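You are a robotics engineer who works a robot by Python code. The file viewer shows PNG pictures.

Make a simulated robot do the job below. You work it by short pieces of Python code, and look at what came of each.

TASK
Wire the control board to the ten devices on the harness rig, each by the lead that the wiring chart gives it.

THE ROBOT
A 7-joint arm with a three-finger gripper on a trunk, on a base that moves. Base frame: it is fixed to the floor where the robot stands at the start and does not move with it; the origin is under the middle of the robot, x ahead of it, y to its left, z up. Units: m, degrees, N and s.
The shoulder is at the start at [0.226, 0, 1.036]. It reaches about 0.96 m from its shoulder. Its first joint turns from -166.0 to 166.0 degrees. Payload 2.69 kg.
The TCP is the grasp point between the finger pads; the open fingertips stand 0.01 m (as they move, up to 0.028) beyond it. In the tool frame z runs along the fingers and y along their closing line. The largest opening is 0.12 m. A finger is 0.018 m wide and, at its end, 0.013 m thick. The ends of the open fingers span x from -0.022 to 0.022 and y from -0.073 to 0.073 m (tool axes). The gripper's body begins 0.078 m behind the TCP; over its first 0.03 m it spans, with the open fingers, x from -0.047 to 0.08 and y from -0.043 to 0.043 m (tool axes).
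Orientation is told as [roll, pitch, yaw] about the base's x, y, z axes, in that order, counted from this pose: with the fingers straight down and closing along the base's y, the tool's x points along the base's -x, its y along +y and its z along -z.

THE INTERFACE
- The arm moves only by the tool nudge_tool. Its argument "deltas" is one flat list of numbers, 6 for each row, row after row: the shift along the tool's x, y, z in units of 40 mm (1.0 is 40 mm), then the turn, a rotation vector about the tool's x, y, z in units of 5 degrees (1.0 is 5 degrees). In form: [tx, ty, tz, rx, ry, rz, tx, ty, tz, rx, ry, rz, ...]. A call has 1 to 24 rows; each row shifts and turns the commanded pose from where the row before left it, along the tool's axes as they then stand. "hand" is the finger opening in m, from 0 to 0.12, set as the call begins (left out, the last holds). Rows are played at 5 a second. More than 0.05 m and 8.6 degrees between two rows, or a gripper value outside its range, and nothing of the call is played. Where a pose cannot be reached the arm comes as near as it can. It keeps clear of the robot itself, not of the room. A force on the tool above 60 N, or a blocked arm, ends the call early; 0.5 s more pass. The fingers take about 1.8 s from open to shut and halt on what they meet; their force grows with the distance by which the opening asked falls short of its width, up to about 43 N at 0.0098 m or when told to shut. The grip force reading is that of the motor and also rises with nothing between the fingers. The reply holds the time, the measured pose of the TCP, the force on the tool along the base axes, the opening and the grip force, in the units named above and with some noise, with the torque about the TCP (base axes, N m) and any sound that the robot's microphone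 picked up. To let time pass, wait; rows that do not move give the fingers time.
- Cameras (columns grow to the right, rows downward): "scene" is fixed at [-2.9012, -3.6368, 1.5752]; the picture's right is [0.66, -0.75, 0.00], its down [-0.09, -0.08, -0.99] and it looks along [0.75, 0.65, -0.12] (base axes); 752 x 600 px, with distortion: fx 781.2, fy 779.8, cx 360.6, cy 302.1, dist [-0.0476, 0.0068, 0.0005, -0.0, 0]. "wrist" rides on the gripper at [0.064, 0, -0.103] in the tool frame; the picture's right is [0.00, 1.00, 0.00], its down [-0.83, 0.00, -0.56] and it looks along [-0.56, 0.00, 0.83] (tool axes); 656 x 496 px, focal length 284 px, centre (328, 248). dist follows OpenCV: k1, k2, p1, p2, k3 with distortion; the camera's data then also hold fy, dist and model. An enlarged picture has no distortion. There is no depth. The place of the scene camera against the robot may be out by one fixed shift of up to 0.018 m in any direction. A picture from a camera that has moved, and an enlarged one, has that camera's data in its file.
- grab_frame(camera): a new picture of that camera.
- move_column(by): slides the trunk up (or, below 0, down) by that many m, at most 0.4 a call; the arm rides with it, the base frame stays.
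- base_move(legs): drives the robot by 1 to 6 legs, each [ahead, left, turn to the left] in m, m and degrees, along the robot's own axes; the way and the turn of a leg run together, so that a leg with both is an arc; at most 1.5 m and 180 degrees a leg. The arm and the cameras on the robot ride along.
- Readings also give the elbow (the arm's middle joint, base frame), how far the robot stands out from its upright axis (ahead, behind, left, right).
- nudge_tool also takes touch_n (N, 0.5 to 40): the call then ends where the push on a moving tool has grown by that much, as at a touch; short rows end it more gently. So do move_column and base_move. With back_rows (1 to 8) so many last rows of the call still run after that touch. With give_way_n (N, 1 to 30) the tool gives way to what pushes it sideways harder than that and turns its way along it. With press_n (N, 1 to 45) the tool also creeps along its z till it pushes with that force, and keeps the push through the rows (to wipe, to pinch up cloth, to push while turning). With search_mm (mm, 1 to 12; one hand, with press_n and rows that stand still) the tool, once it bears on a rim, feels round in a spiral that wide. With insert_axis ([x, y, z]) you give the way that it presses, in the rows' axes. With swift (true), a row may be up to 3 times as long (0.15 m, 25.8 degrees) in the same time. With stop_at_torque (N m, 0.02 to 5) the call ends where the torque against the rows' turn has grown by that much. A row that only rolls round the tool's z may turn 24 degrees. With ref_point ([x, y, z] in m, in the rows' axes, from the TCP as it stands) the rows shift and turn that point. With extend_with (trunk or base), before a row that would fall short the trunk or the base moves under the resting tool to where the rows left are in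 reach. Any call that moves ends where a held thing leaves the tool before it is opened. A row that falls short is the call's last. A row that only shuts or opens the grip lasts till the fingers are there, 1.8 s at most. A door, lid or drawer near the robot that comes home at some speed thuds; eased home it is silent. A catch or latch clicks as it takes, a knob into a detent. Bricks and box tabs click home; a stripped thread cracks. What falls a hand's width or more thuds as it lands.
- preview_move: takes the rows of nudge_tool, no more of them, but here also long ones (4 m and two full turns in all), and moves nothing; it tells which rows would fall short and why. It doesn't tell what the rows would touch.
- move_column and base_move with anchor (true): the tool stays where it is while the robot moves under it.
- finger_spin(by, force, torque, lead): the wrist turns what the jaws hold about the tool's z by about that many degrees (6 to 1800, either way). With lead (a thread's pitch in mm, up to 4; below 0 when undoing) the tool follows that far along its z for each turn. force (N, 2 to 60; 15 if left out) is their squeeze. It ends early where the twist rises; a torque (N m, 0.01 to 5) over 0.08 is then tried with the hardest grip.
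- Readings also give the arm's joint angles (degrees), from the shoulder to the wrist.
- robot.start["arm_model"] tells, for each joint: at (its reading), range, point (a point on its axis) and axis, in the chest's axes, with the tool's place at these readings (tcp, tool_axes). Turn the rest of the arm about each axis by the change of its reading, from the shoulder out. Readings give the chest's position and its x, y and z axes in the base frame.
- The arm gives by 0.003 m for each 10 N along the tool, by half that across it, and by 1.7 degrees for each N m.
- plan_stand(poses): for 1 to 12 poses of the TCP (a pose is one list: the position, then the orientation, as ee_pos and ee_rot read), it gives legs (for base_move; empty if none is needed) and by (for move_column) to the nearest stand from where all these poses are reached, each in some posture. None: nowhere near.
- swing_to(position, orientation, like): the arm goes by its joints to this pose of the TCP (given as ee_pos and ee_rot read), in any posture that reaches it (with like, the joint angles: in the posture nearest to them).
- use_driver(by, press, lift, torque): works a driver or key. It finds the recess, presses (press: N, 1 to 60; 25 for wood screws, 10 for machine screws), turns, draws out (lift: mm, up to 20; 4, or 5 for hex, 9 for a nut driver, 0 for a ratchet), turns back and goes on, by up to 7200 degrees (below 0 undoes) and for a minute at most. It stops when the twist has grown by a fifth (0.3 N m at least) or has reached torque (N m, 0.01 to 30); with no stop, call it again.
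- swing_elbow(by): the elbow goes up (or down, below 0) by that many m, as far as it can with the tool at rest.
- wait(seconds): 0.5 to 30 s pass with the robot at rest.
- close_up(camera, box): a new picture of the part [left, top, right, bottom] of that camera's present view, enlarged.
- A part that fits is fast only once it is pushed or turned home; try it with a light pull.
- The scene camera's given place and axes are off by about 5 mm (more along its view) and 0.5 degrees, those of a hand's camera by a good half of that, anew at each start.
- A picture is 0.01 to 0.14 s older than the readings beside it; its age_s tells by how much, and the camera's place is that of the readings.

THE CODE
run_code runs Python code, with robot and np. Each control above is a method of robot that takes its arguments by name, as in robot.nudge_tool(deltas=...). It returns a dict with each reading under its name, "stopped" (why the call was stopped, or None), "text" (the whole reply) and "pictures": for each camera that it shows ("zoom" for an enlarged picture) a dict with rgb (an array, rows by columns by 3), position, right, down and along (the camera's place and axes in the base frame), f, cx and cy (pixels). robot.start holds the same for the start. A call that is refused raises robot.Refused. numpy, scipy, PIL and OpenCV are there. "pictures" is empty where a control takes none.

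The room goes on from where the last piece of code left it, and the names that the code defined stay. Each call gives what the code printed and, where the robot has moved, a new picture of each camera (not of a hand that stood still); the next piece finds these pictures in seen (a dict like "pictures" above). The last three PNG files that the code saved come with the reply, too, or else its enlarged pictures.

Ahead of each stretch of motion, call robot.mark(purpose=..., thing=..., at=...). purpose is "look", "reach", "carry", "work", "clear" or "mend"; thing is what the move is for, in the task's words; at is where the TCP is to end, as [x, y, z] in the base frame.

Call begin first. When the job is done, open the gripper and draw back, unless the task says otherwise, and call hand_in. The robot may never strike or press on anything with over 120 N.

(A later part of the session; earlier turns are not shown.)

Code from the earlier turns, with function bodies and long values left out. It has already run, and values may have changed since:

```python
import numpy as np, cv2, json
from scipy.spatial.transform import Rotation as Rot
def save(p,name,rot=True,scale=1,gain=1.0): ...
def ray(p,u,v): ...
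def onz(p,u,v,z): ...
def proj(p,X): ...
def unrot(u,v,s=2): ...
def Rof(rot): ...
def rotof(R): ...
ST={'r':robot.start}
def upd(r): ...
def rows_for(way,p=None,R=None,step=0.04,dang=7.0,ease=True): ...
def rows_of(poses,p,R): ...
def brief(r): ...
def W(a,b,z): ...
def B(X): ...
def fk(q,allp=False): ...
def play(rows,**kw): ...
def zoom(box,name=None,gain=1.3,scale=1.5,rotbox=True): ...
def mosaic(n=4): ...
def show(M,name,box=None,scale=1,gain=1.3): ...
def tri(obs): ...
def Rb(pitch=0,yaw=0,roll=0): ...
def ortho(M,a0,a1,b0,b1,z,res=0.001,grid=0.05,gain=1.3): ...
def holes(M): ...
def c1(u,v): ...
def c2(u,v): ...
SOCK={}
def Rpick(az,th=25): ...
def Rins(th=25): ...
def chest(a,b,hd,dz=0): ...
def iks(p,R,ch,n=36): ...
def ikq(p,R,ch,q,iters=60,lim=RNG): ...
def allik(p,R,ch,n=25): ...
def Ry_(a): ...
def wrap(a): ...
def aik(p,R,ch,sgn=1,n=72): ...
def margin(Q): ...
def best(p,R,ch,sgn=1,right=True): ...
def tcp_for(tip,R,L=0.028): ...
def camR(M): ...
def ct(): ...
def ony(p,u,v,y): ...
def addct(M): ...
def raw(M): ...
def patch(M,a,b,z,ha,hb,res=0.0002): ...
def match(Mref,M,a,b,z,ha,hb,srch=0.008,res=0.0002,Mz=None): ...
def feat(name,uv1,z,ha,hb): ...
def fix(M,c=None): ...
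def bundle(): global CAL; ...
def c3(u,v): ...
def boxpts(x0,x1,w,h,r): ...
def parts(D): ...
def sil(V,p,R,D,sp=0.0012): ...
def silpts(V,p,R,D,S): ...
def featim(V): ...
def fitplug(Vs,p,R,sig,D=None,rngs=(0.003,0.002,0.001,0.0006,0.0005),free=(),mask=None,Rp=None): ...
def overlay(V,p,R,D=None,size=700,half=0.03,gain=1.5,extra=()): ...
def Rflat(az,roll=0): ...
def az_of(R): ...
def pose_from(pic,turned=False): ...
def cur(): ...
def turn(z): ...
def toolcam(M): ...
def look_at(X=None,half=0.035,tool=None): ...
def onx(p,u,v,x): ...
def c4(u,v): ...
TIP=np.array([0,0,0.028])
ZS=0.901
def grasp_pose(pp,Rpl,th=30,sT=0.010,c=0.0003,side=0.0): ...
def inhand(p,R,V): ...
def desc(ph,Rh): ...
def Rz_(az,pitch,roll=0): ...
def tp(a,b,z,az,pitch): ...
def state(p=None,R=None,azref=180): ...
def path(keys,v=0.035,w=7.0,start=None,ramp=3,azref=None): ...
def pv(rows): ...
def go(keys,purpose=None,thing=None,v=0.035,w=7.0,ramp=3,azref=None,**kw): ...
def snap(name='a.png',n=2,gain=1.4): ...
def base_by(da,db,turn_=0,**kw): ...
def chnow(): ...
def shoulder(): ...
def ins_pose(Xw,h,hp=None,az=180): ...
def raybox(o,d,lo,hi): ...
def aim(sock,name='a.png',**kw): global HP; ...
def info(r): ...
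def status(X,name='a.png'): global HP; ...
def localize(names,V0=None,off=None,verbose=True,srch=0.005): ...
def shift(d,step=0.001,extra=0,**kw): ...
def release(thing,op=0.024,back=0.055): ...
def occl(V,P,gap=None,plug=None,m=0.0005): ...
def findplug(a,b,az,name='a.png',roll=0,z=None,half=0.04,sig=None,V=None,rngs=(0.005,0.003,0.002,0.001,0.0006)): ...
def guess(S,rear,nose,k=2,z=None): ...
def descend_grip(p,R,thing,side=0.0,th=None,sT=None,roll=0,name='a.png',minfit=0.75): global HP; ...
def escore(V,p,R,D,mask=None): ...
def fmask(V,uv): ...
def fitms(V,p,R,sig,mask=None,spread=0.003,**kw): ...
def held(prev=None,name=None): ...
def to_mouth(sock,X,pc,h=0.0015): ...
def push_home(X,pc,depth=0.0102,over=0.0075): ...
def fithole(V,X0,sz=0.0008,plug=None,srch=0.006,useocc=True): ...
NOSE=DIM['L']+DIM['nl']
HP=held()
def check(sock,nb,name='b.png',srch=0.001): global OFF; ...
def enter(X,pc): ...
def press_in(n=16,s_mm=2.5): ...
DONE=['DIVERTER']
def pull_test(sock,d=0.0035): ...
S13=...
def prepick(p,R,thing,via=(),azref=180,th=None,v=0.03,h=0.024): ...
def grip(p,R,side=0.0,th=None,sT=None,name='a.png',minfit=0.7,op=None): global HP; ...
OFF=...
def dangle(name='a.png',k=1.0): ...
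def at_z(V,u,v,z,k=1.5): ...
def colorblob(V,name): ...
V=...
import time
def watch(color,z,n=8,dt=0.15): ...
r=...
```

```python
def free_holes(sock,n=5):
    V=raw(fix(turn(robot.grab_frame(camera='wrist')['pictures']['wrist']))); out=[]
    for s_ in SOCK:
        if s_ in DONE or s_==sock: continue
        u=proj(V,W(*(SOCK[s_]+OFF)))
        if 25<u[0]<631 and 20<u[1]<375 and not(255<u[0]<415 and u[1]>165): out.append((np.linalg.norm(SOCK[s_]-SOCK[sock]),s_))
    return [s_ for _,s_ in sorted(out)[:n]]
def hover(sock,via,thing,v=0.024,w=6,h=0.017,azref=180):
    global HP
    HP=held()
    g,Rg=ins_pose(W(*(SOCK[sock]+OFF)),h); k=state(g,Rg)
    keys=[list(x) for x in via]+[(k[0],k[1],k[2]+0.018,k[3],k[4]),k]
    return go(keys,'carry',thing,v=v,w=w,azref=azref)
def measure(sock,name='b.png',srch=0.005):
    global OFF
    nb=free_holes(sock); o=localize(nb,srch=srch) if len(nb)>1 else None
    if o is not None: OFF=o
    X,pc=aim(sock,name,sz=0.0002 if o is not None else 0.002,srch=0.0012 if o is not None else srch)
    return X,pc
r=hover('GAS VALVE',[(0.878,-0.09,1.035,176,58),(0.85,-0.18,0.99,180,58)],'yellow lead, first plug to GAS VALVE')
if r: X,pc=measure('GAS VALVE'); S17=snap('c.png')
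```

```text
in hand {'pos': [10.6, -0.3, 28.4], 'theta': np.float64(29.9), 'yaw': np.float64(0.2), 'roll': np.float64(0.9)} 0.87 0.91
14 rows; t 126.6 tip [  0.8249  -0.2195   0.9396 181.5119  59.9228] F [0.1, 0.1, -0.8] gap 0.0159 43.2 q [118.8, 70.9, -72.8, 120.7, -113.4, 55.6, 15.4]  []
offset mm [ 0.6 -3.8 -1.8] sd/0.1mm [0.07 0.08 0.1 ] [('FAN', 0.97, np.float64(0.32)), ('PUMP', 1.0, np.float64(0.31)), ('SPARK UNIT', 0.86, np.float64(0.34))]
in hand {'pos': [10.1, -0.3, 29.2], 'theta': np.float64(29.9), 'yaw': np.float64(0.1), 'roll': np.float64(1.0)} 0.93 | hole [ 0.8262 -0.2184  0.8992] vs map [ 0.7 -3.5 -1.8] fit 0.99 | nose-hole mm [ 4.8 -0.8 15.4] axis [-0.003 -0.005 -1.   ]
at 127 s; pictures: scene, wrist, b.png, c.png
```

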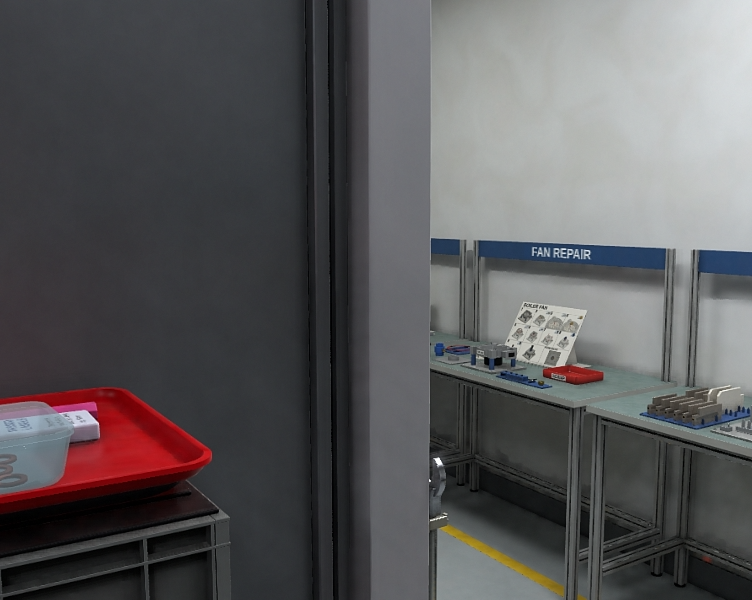

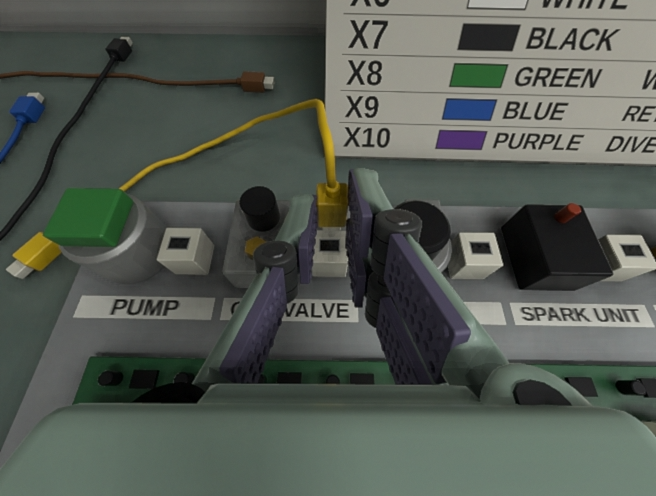

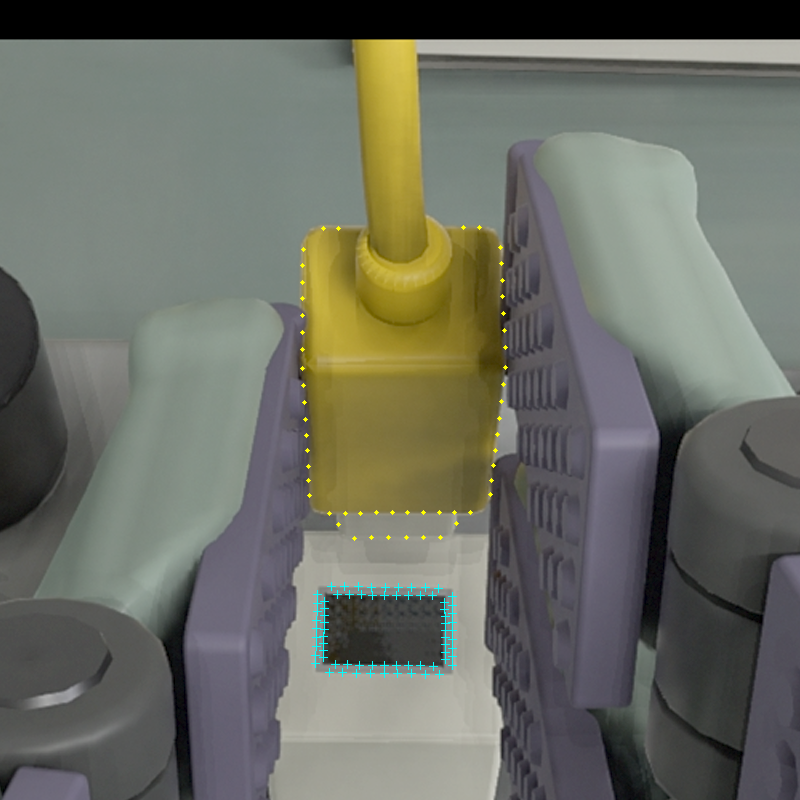

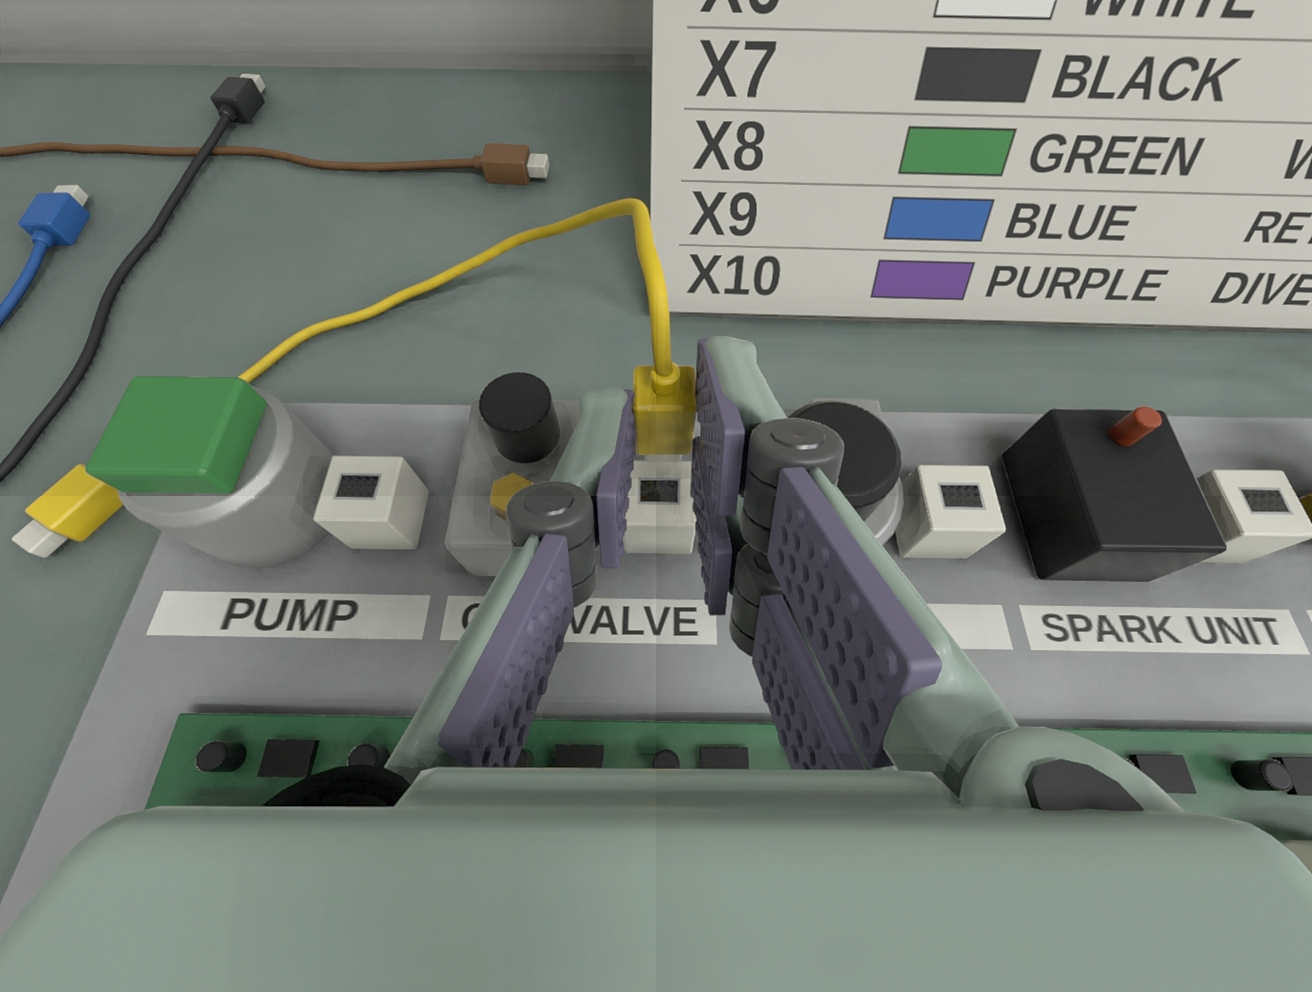

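```python
def seat(sock,X,pc,thing):
    global HP,OFF
    robot.mark(purpose='work',thing=thing,at=ins_pose(X,-0.01)[0].round(4).tolist())
    dX=B(X)-SOCK[sock]-OFF; dX[2]=0
    g1,Rg=ins_pose(X,0.008); g2,_=ins_pose(X,0.005); rows=rows_for([(g1,Rg,0.004),(g2,Rg,0.0015)],*pc,dang=1.5)
    t=pv(np.vstack([rows,rows_for([(ins_pose(X,-0.014)[0],Rg,0.005)],g2,Rg)]))
    if not t.startswith('every'): print('NOT RUN',t); return None
    r=play(rows,touch_n=5)
    if r['stopped']: print('touch on the way',info(r)); return None
    nb=free_holes(sock); o=localize(nb,verbose=False) if len(nb)>1 else None
    if o is not None: OFF=o
    else: OFF=OFF.copy(); OFF[2]=(cur()[0]+Rg@(HP[0]+HP[1][:,0]*NOSE))[2]-0.005-ZS
    X,pc=aim(sock,'b.png',sz=0.0002,srch=0.0012 if o is not None else 0.003)
    e=pc[0]+pc[1]@(HP[0]+HP[1][:,0]*NOSE)-X
    if np.linalg.norm(e[:2])>0.004 or (o is not None and np.linalg.norm((B(X)-SOCK[sock]-OFF-dX)[:2])>0.001): print('CHECK'); return None
    return finish(sock,X,pc)
def finish(sock,X,pc):
    g1,Rg=ins_pose(X,0.002); g2,_=ins_pose(X,-0.001)
    rows=rows_for([(g1,Rg,0.0012),(g2,Rg,0.0015)],*pc,dang=1); r=play(rows,touch_n=5)
    V=look_at(tool=[-0.003,0,0.032],half=0.022); im0=V['rgb']; print('mouth F',r['wrist_force'],r['stopped'] or '')
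    r=press_in(); V=look_at(tool=[-0.003,0,0.032],half=0.022)
    save(np.hstack([im0,V['rgb']]),'c.png',rot=False,gain=1.5)
    if 'snap' not in r['text']: print('NO SNAP'); return None
    Fz=pull_test(sock,0.001)
    if Fz<-1.5: DONE.append(sock); print('SEATED',sock); return True
    print('PULL TOO LIGHT'); return None
ok=seat('GAS VALVE',X,pc,'yellow plug into GAS VALVE')
```

```text
in hand {'pos': [10.1, -0.3, 29.2], 'theta': np.float64(30.0), 'yaw': np.float64(0.2), 'roll': np.float64(0.9)} 0.85 | hole [ 0.8274 -0.2171  0.8996] vs map [ 2.  -2.2 -1.4] fit 0.39 | nose-hole mm [-2.1  1.   3.8] axis [ 0.    -0.005 -1.   ]
mouth F [0.7, -0.9, -0.3] 
({'time_s': 133.5, 'wrist_force': [-1.6, 0.9, 2.0], 'mean force': [-0.98, 0.62, 7.28], 'moment': [-0.01, -0.04, 0.02], 'finger_gap': 0.0159, 'grip_force': 43.0, 'stopped': 'stopped in row 3: it sank and bears again, or is held from two sides; the commanded pose is now the measured one'}, ['the tool went since the first touch: [-0.002, 0.0002, -0.0085]', 'heard: snap', 'stopped in row 3: it sank and bears again, or is held from two sides; the commanded pose is now the measured one']) moved [ -3.4  -1.6 -12.5]
pull: force [-2.79, 1.93, -2.86] gap 0.0159 []
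SEATED GAS VALVE
at 135 s; pictures: scene, wrist, b.png, c.png
```

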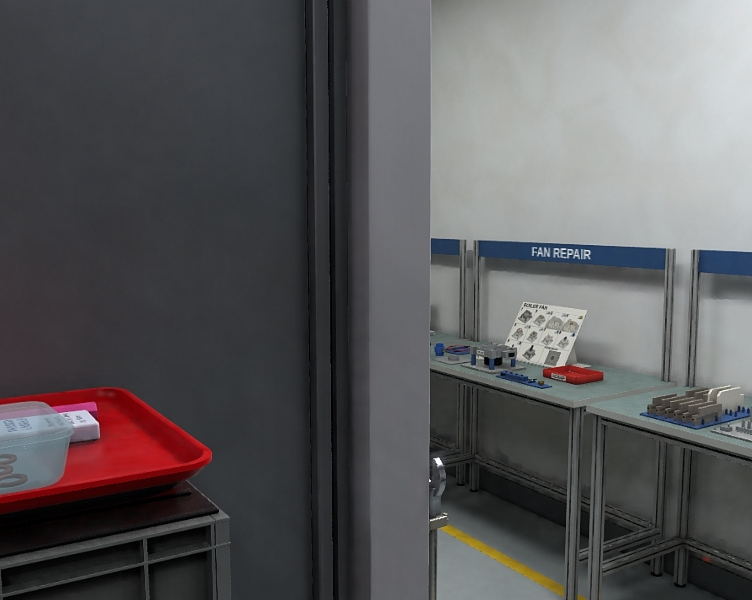

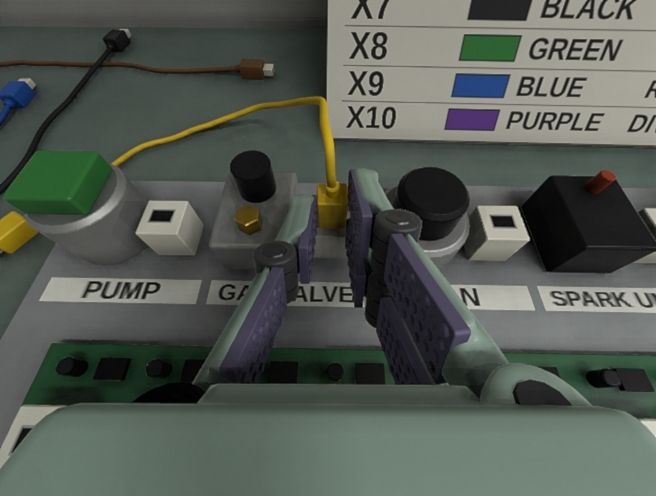

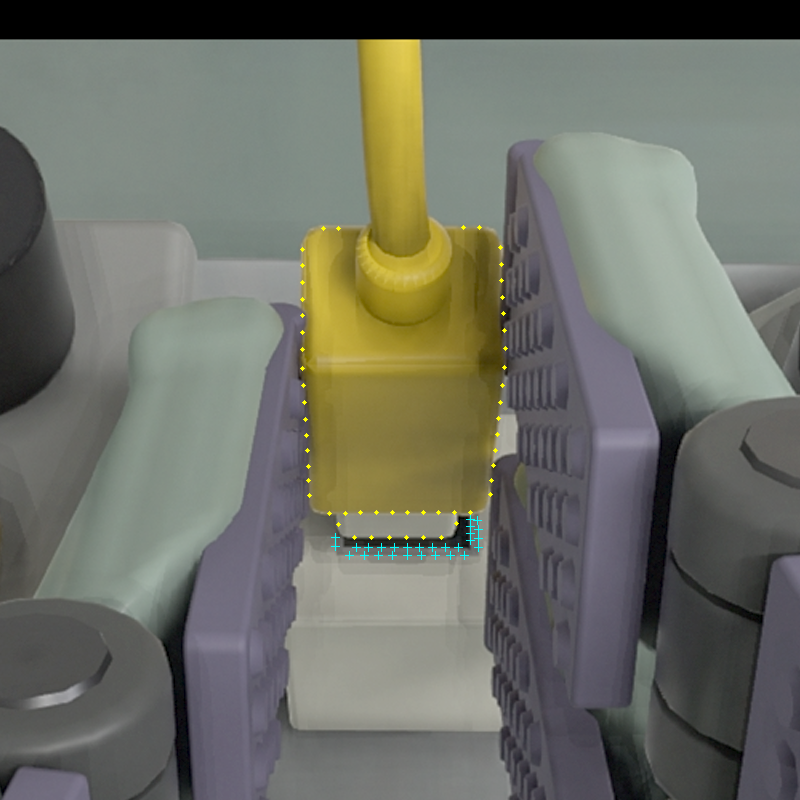

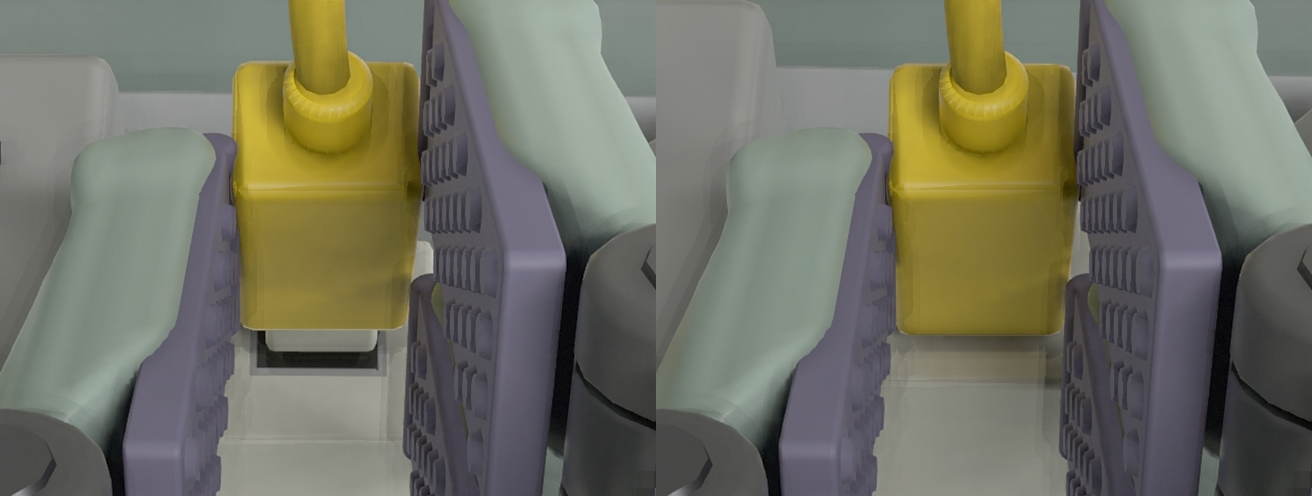

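```python
def leave(thing,via,nxt,v=0.03,back=0.05,**kw):
    p,R=cur(); k=state(p-R[:,2]*back+[0,0,0.004],R)
    t=pv(path([k]+list(via),v,azref=180)[0])
    if not t.startswith('every'): print('NOT RUN',t); return None
    release(thing)
    return go([k]+list(via),'reach',nxt,v=v,azref=180,**kw)
r=leave('yellow plug in GAS VALVE',[(0.745,-0.12,1.02,181,40),(0.72,0.03,1.02,181,12)],'black lead, near plug')
if r: S18=snap('a.png',n=4)
```

```text
14 rows; t 140.7 tip [  0.7159   0.0262   1.0199 180.943   12.2293] F [-0.3, -0.4, -1.1] gap 0.0239 0.0 q [88.0, 107.6, -61.1, 117.1, -70.4, 98.6, 52.8]  []
at 141 s; pictures: scene, wrist, a.png
```

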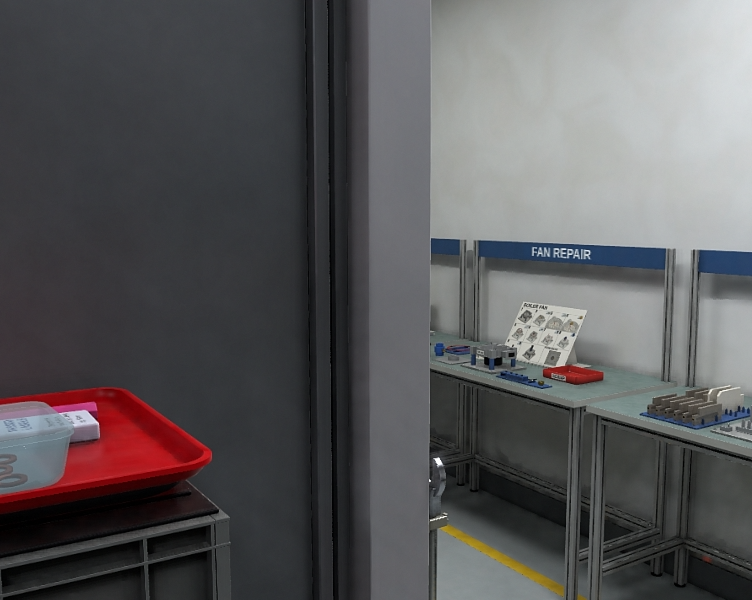

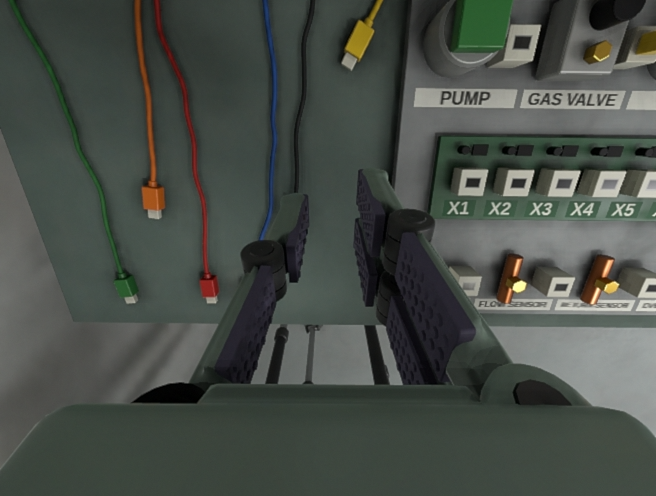

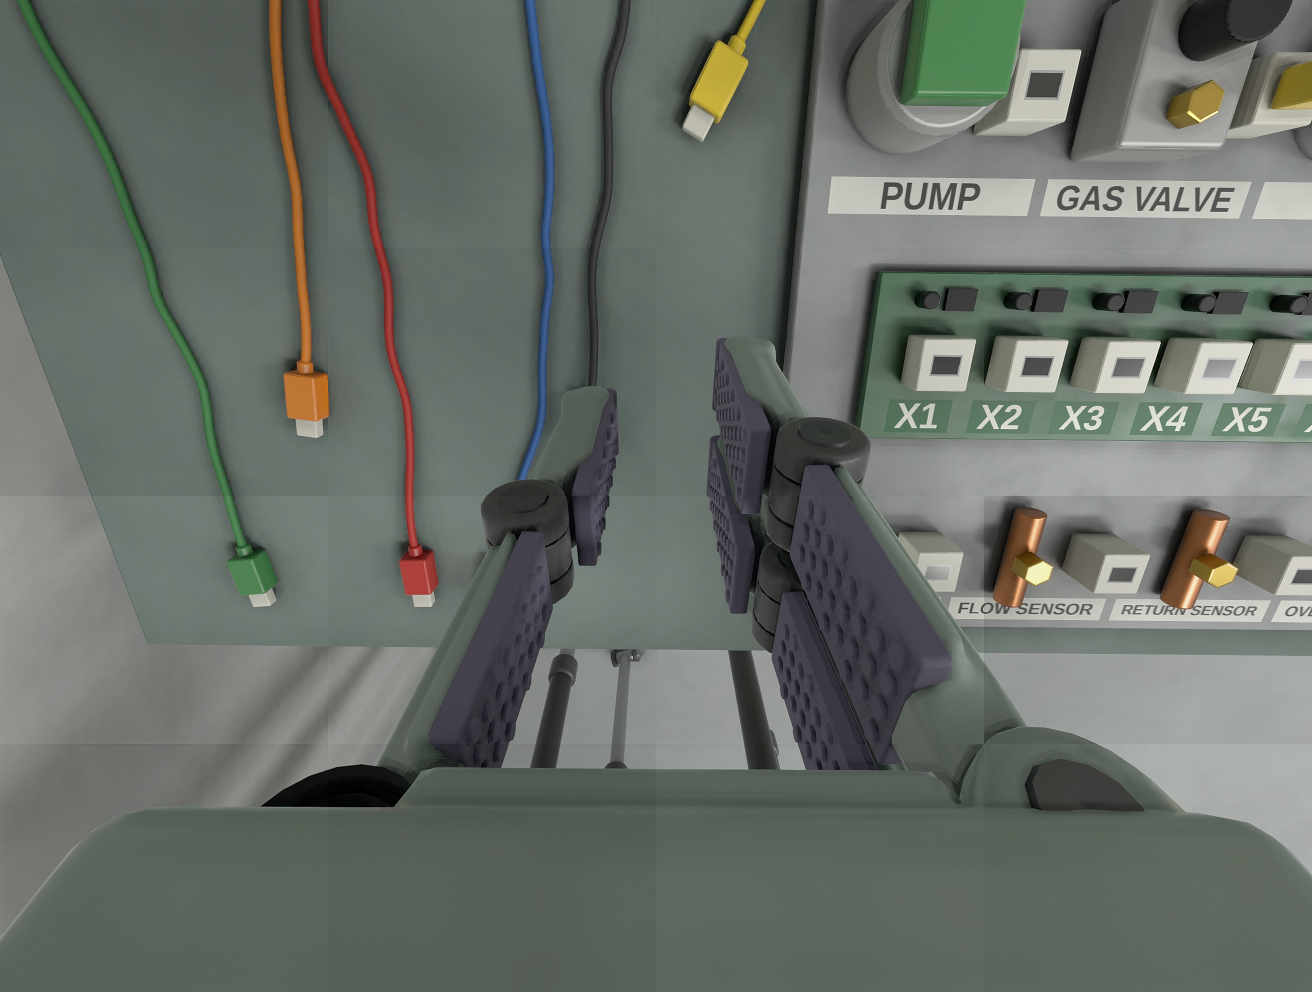

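```python
gs=guess(S13,(212,413),(187,455)); print(gs)
p,R,D,inf=fitms(S13,W(gs[0],gs[1],0.867),Rflat(gs[2]),[.005,.005,.001,.02,.02,.2],spread=0.004); print(B(p),az_of(R),inf['score'])
r=prepick(p,R,'black lead, near plug',via=[(0.695,0.052,0.945,180,-16)])
if r: ok=grip(p,R)
```

```text
(np.float64(0.6922663529711239), np.float64(0.061338462105544916), np.float64(177.435260431182))
[0.6918874  0.06195078 0.86458715] 176.3664661162175 0.9381872415542603
9 rows; t 142.9 tip [  0.6836   0.067    0.8942 176.6086 -32.0524] F [0.0, 0.4, -0.3] gap 0.0239 0.0 q [68.2, 105.4, -92.3, 97.0, -49.9, 106.5, 52.2]  []
to go [ -6.3  -2.6 -23.8] turn 0.3 fit 0.98 0.91 plug [0.6878 0.0637 0.8662] up [ 0.01 -0.    1.  ]
 F [-0.19, -0.96, 3.24]
left [-0.9  0.7 -1.3] 1.0 0.84
({'time_s': 145.9, 'wrist_force': [-1.0, -1.8, 1.8], 'mean force': [-0.5, -1.01, 2.24], 'moment': [-0.08, 0.06, 0.0], 'finger_gap': 0.0159, 'grip_force': 42.8}, [])
in hand {'pos': [11.2, -0.2, 27.7], 'theta': np.float64(31.5), 'yaw': np.float64(-0.4), 'roll': np.float64(0.2)} 0.94 0.76
at 146 s; pictures: scene, wrist, a.png
```

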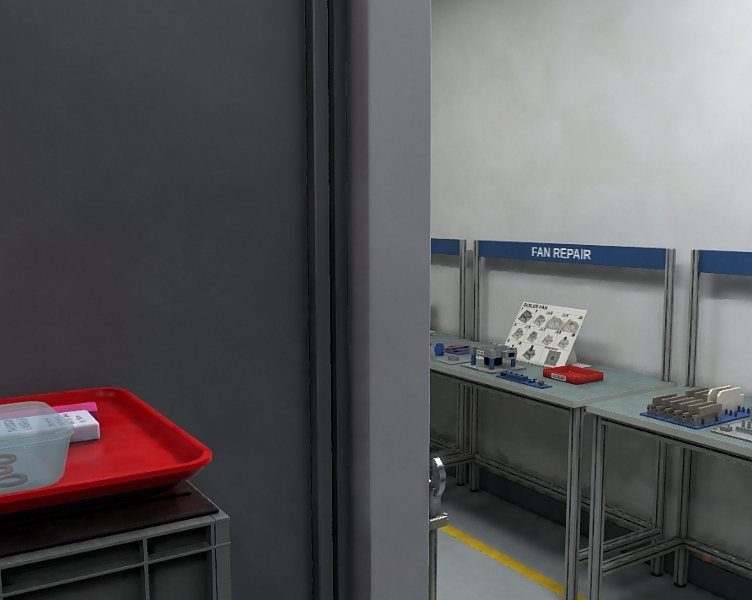

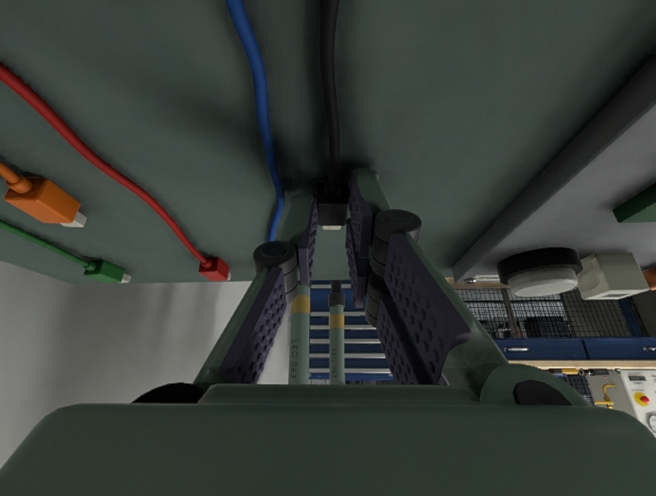

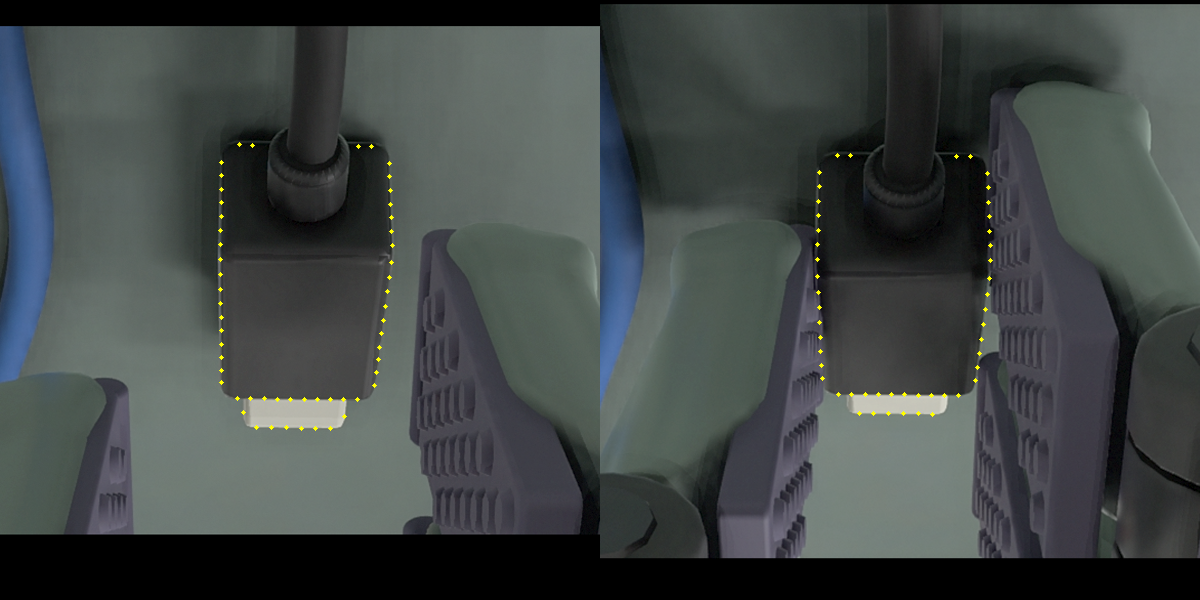

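```python
r=go([(0.685,0.063,0.91,177,-28),(0.76,0.055,1.06,179,10),(0.90,0.045,1.17,181,45),(0.95,0.04,1.245,181,56),(0.88,0.02,1.285,188,58),(0.74,-0.03,1.285,198,58)],'carry','black lead, first plug to X7',v=0.03)
if r: S19=snap('a.png',n=2)
```

```text
26 rows; t 152.3 tip [  0.7392  -0.0321   1.28   197.6908  58.0166] F [0.8, 0.5, 0.0] gap 0.0159 42.5 q [95.9, 100.1, -28.7, 109.1, -79.5, 88.6, 24.8]  []
at 154 s; pictures: scene, wrist, a.png
```

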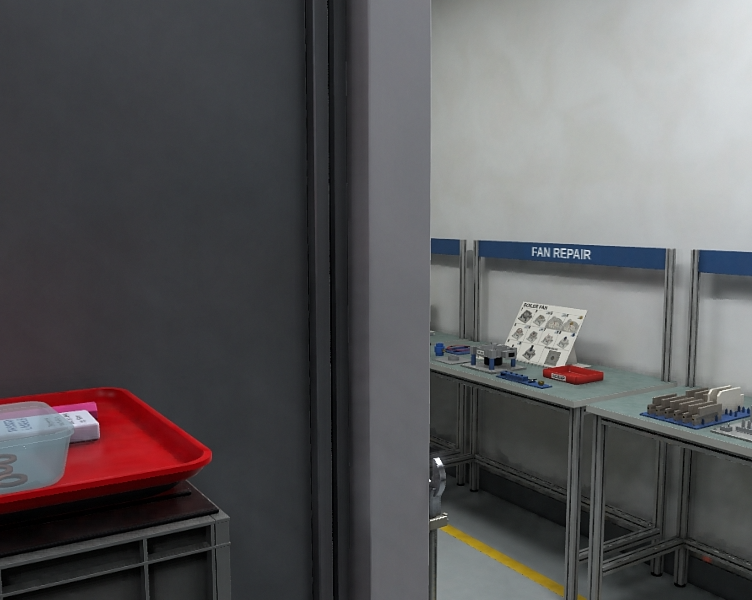

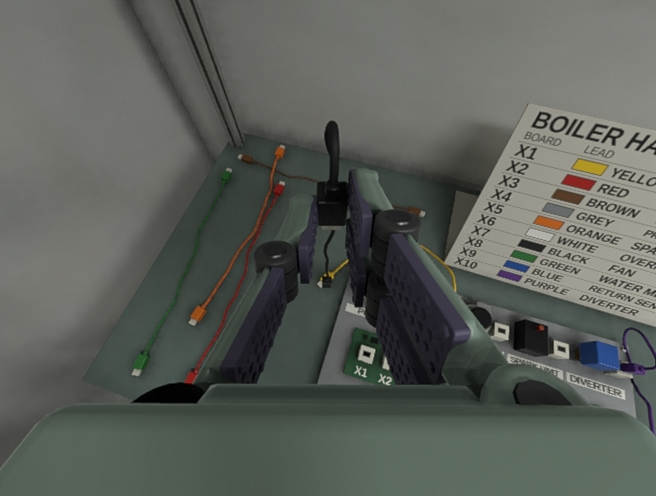

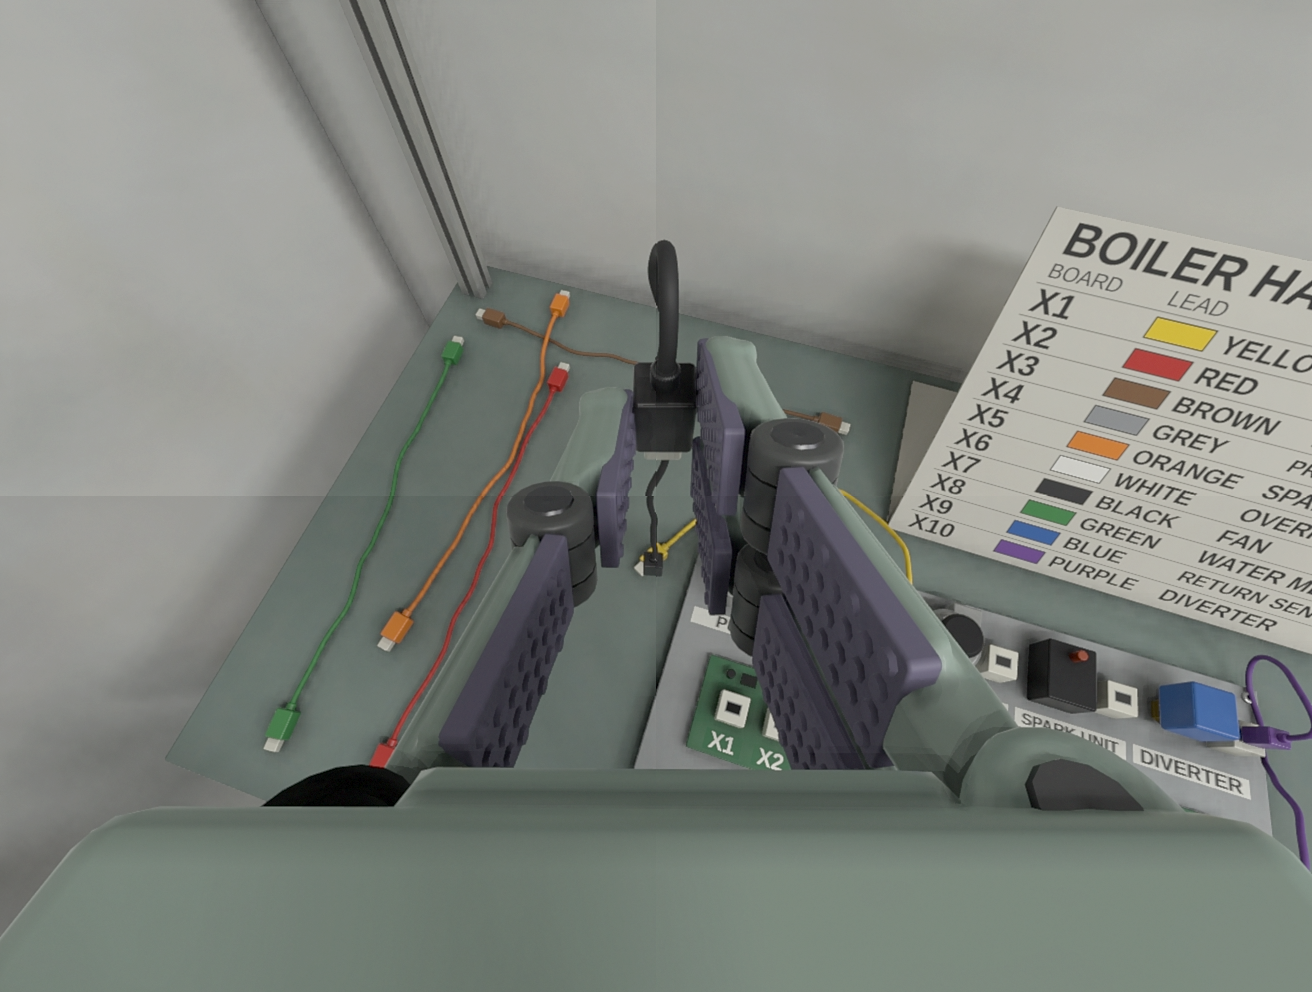

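```python
def base_to(sa,sb,hd):
    """drive so that the shoulder ends at (sa,sb), heading hd against the bench"""
    x,y,h0=ST['r']['robot x, y, heading']; h1=hd-18.3; c1=W(sa,sb,0)[:2]-0.2265*np.array([np.cos(np.radians(h1)),np.sin(np.radians(h1))])
    d=c1-[x,y]; hm=np.radians((h0+h1)/2)
    leg=[d[0]*np.cos(hm)+d[1]*np.sin(hm),-d[0]*np.sin(hm)+d[1]*np.cos(hm),h1-h0]
    p,R=cur(); Rr=Rot.from_rotvec([0,0,np.radians(h1-h0)]).as_matrix(); end=np.r_[c1,0]+Rr@(p-[x,y,0])
    return leg,end
def drive(sa,sb,hd,purpose,thing):
    leg,end=base_to(sa,sb,hd); robot.mark(purpose=purpose,thing=thing,at=end.round(4).tolist())
    r=upd(robot.base_move(legs=[leg])); print('base',r['robot x, y, heading'],'t',r['time_s'],'shoulder',shoulder().round(3),'tip',state().round(4),r['stopped'] or ''); return r
drive(0.217,-0.2,0,'carry','black lead, first plug to X7')
r=go([(0.57,-0.56,1.28,203,58),(0.538,-0.662,1.245,224,58)],'carry','black lead, first plug to X7',v=0.018,w=4)
if r: time.sleep(1.5); S20=snap('a.png',n=2)
```

```text
base [-0.0741, -0.1934, -17.4] t 155.7 shoulder [ 0.217 -0.199  1.038] tip [  0.6051  -0.4245   1.2792 180.7578  58.0414] 
NOT RUN 17 would fall short: row 16, 17 (row 16: joint 6 at its end (1 is at the shoulder); short by 0.008 m and 1.0 degrees; no clear posture reaches the last pose from here; it does with the base 0.0 m ahead and -0.1 to the left; it does with the tool turned by [-1.0, -24.0, -18.0] degrees about the base axes; with extend_with the robot looks for a place from which the rows are in reach)
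at 156 s; pictures: scene, wrist
```

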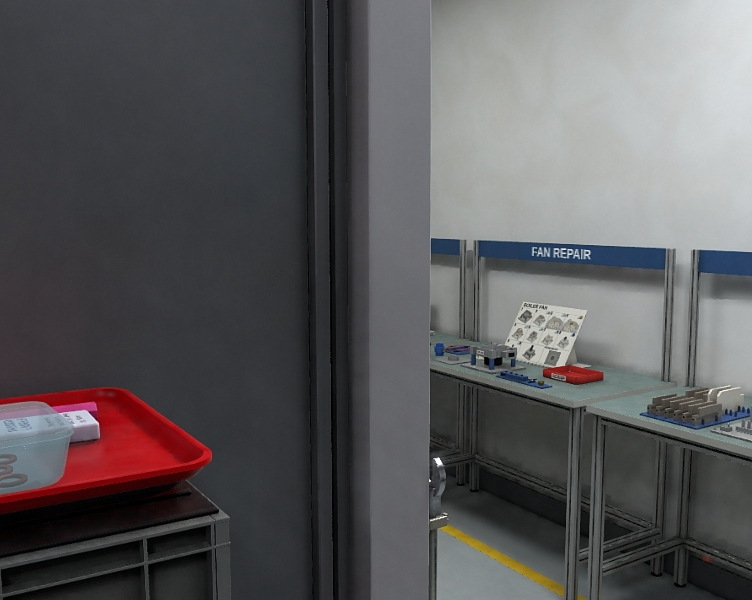

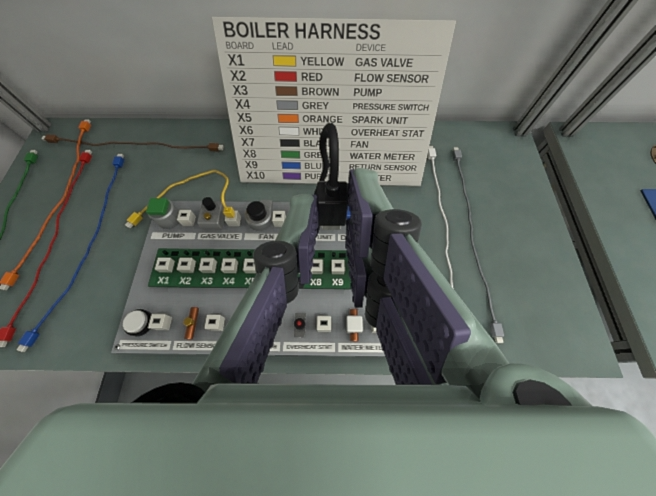

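```python
A1=[(0.57,-0.55,1.28,193,58),(0.53,-0.645,1.245,205,58)]
A2=[(0.538,-0.642,1.215,205,58),(0.565,-0.615,1.165,205,58),(0.615,-0.53,1.09,198,58)]
k=state(*ins_pose(W(*(SOCK['X7']+OFF)),0.0))
A3=[(0.65,-0.44,1.025,188,58),(0.70,-0.365,0.975,182,58),k]
print(pv(path(A1+A2+A3,0.025)[0]))
r=go(A1,'carry','black lead, first plug to X7',v=0.018,w=4)
if r: time.sleep(1.0); V=dangle(); 
```

```text
every row is in reach
16 rows; t 164.2 tip [  0.5301  -0.6471   1.2477 204.9472  57.8755] F [0.2, 0.0, 0.8] gap 0.0159 42.9 q [98.2, 97.1, -32.4, 62.2, -62.2, 104.6, -35.7]  []
at 166 s; pictures: scene, wrist, a.png
```

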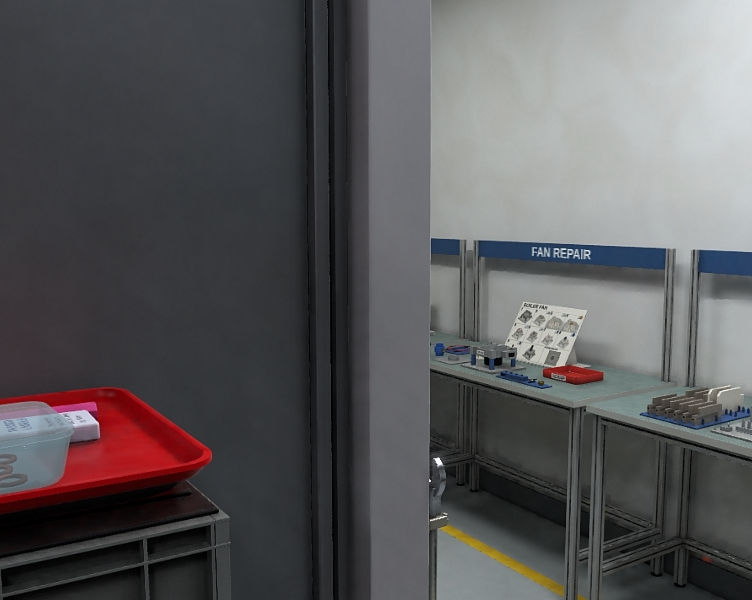

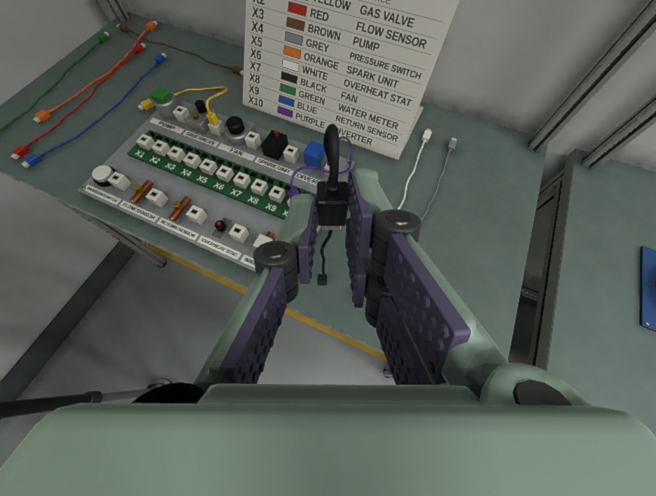

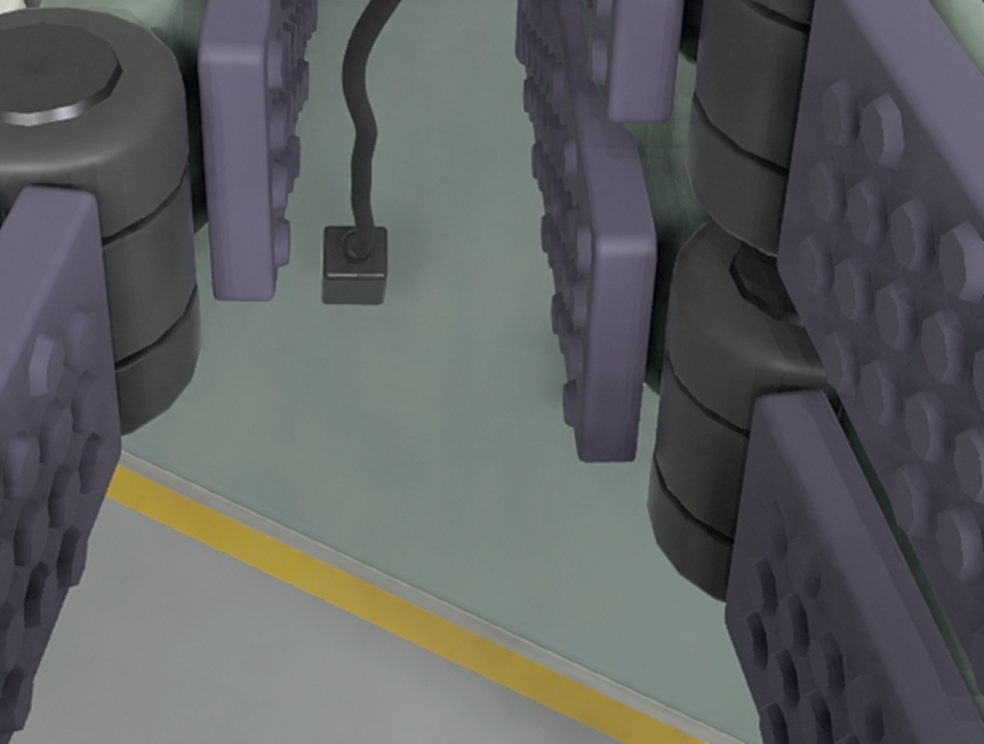

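```python
print(at_z(V,355,250,0.92))
r=go(A2,'carry','black lead, first plug to X7',v=0.016,w=3)
if r: S21=snap('a.png',n=4)
```

```text
[ 0.5931 -0.604   0.92  ]
16 rows; t 171.5 tip [  0.6163  -0.5284   1.0893 198.348   58.1308] F [-1.1, 0.9, 0.3] gap 0.0159 42.5 q [103.5, 74.0, -44.1, 108.7, -76.2, 81.8, -13.6]  []
at 172 s; pictures: scene, wrist, a.png
```

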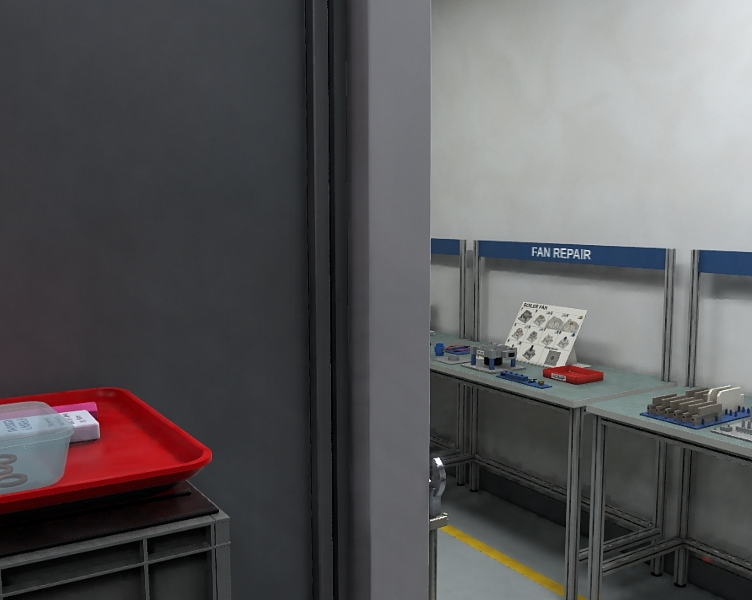

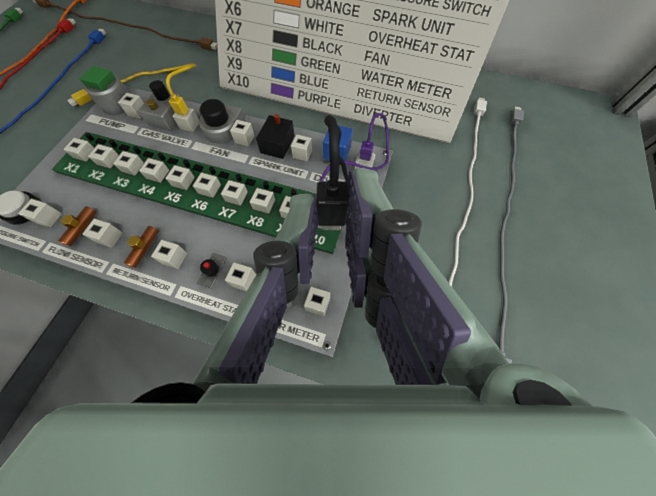

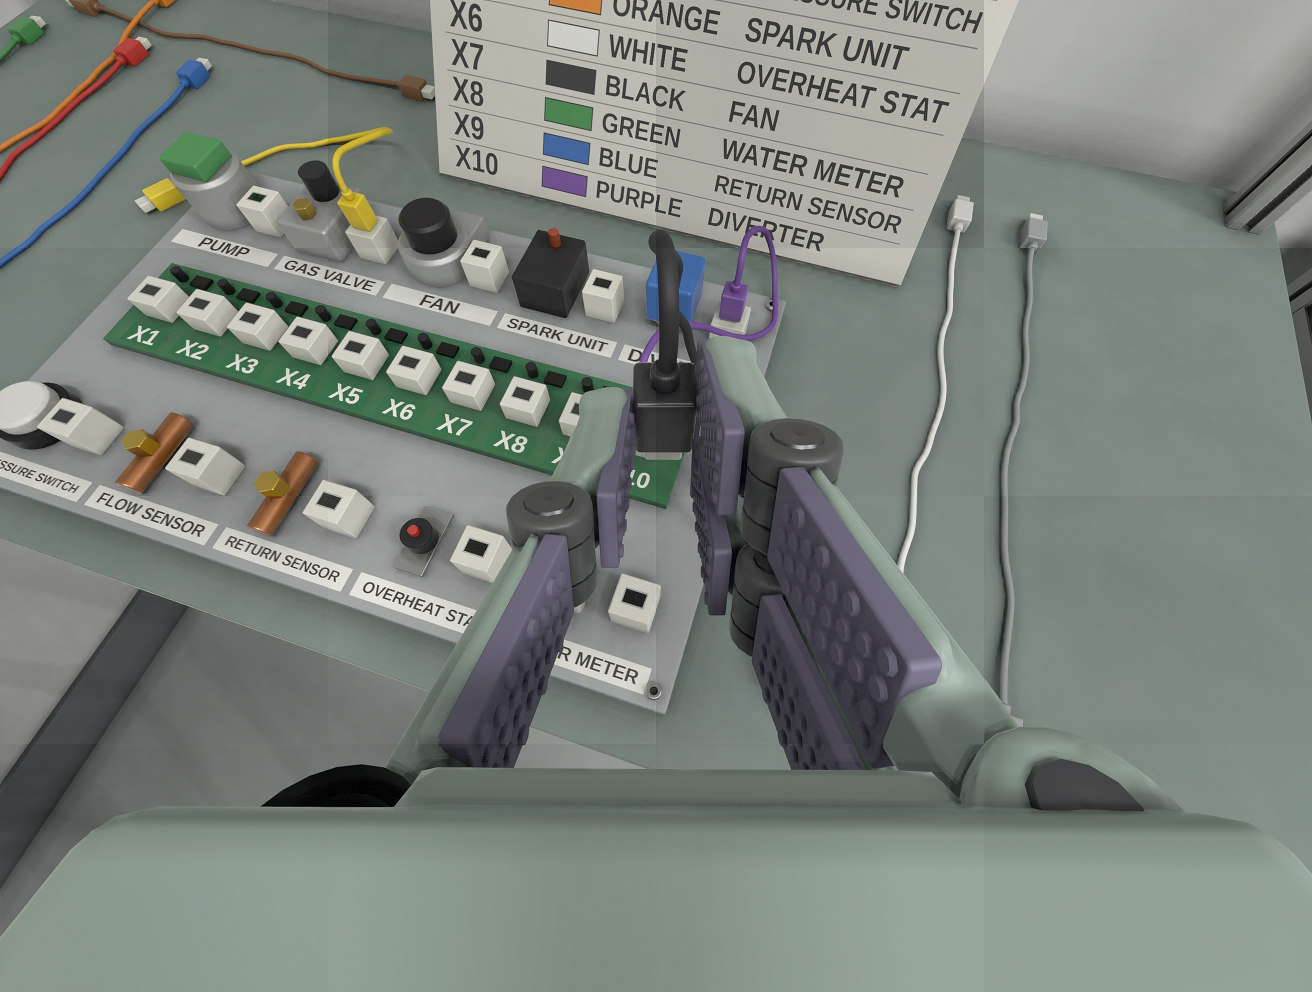

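```python
o=localize(['X5','X6','X7','X8','FAN','SPARK UNIT','RETURN SENSOR','WATER METER'],srch=0.009)
if o is not None: OFF=o
r=hover('X7',[(0.65,-0.44,1.025,188,58),(0.70,-0.368,0.975,182,58)],'black lead, first plug to X7')
if r: X,pc=measure('X7'); S22=snap('c.png')
```

```text
offset mm [-0.1 -5.2 -0.7] sd/0.1mm [0.09 0.06 0.12] [('X5', 1.0, np.float64(0.38)), ('X6', 1.0, np.float64(0.19)), ('X7', 1.0, np.float64(0.06)), ('X8', 0.83, np.float64(0.12)), ('FAN', 1.0, np.float64(0.41)), ('SPARK UNIT', 1.0, np.float64(0.31)), ('RETURN SENSOR', 0.83, np.float64(0.22)), ('WATER METER', 0.97, np.float64(1.05))]
in hand {'pos': [11.2, -0.3, 28.5], 'theta': np.float64(30.2), 'yaw': np.float64(0.3), 'roll': np.float64(0.4)} 0.98 0.83
13 rows; t 174.4 tip [  0.7167  -0.3572   0.9404 180.8757  59.9009] F [-0.2, -0.4, -0.3] gap 0.0159 43.1 q [94.7, 64.6, -72.0, 139.1, -130.0, 71.1, 35.2]  []
offset mm [ 0.4 -2.7 -4.9] sd/0.1mm [0.08 0.05 0.09] [('X5', 0.81, np.float64(0.11)), ('X9', 0.94, np.float64(0.19)), ('FAN', 0.78, np.float64(0.03)), ('SPARK UNIT', 0.94, np.float64(0.19)), ('X4', 0.75, np.float64(0.15))]
in hand {'pos': [11.2, -0.3, 27.9], 'theta': np.float64(30.9), 'yaw': np.float64(0.8), 'roll': np.float64(0.2)} 0.92 | hole [ 0.7207 -0.3552  0.8961] vs map [ 0.3 -2.4 -4.9] fit 1.0 | nose-hole mm [ 2.  -2.1 20.6] axis [ 0.015 -0.014 -1.   ]
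at 174 s; pictures: scene, wrist, b.png, c.png
```

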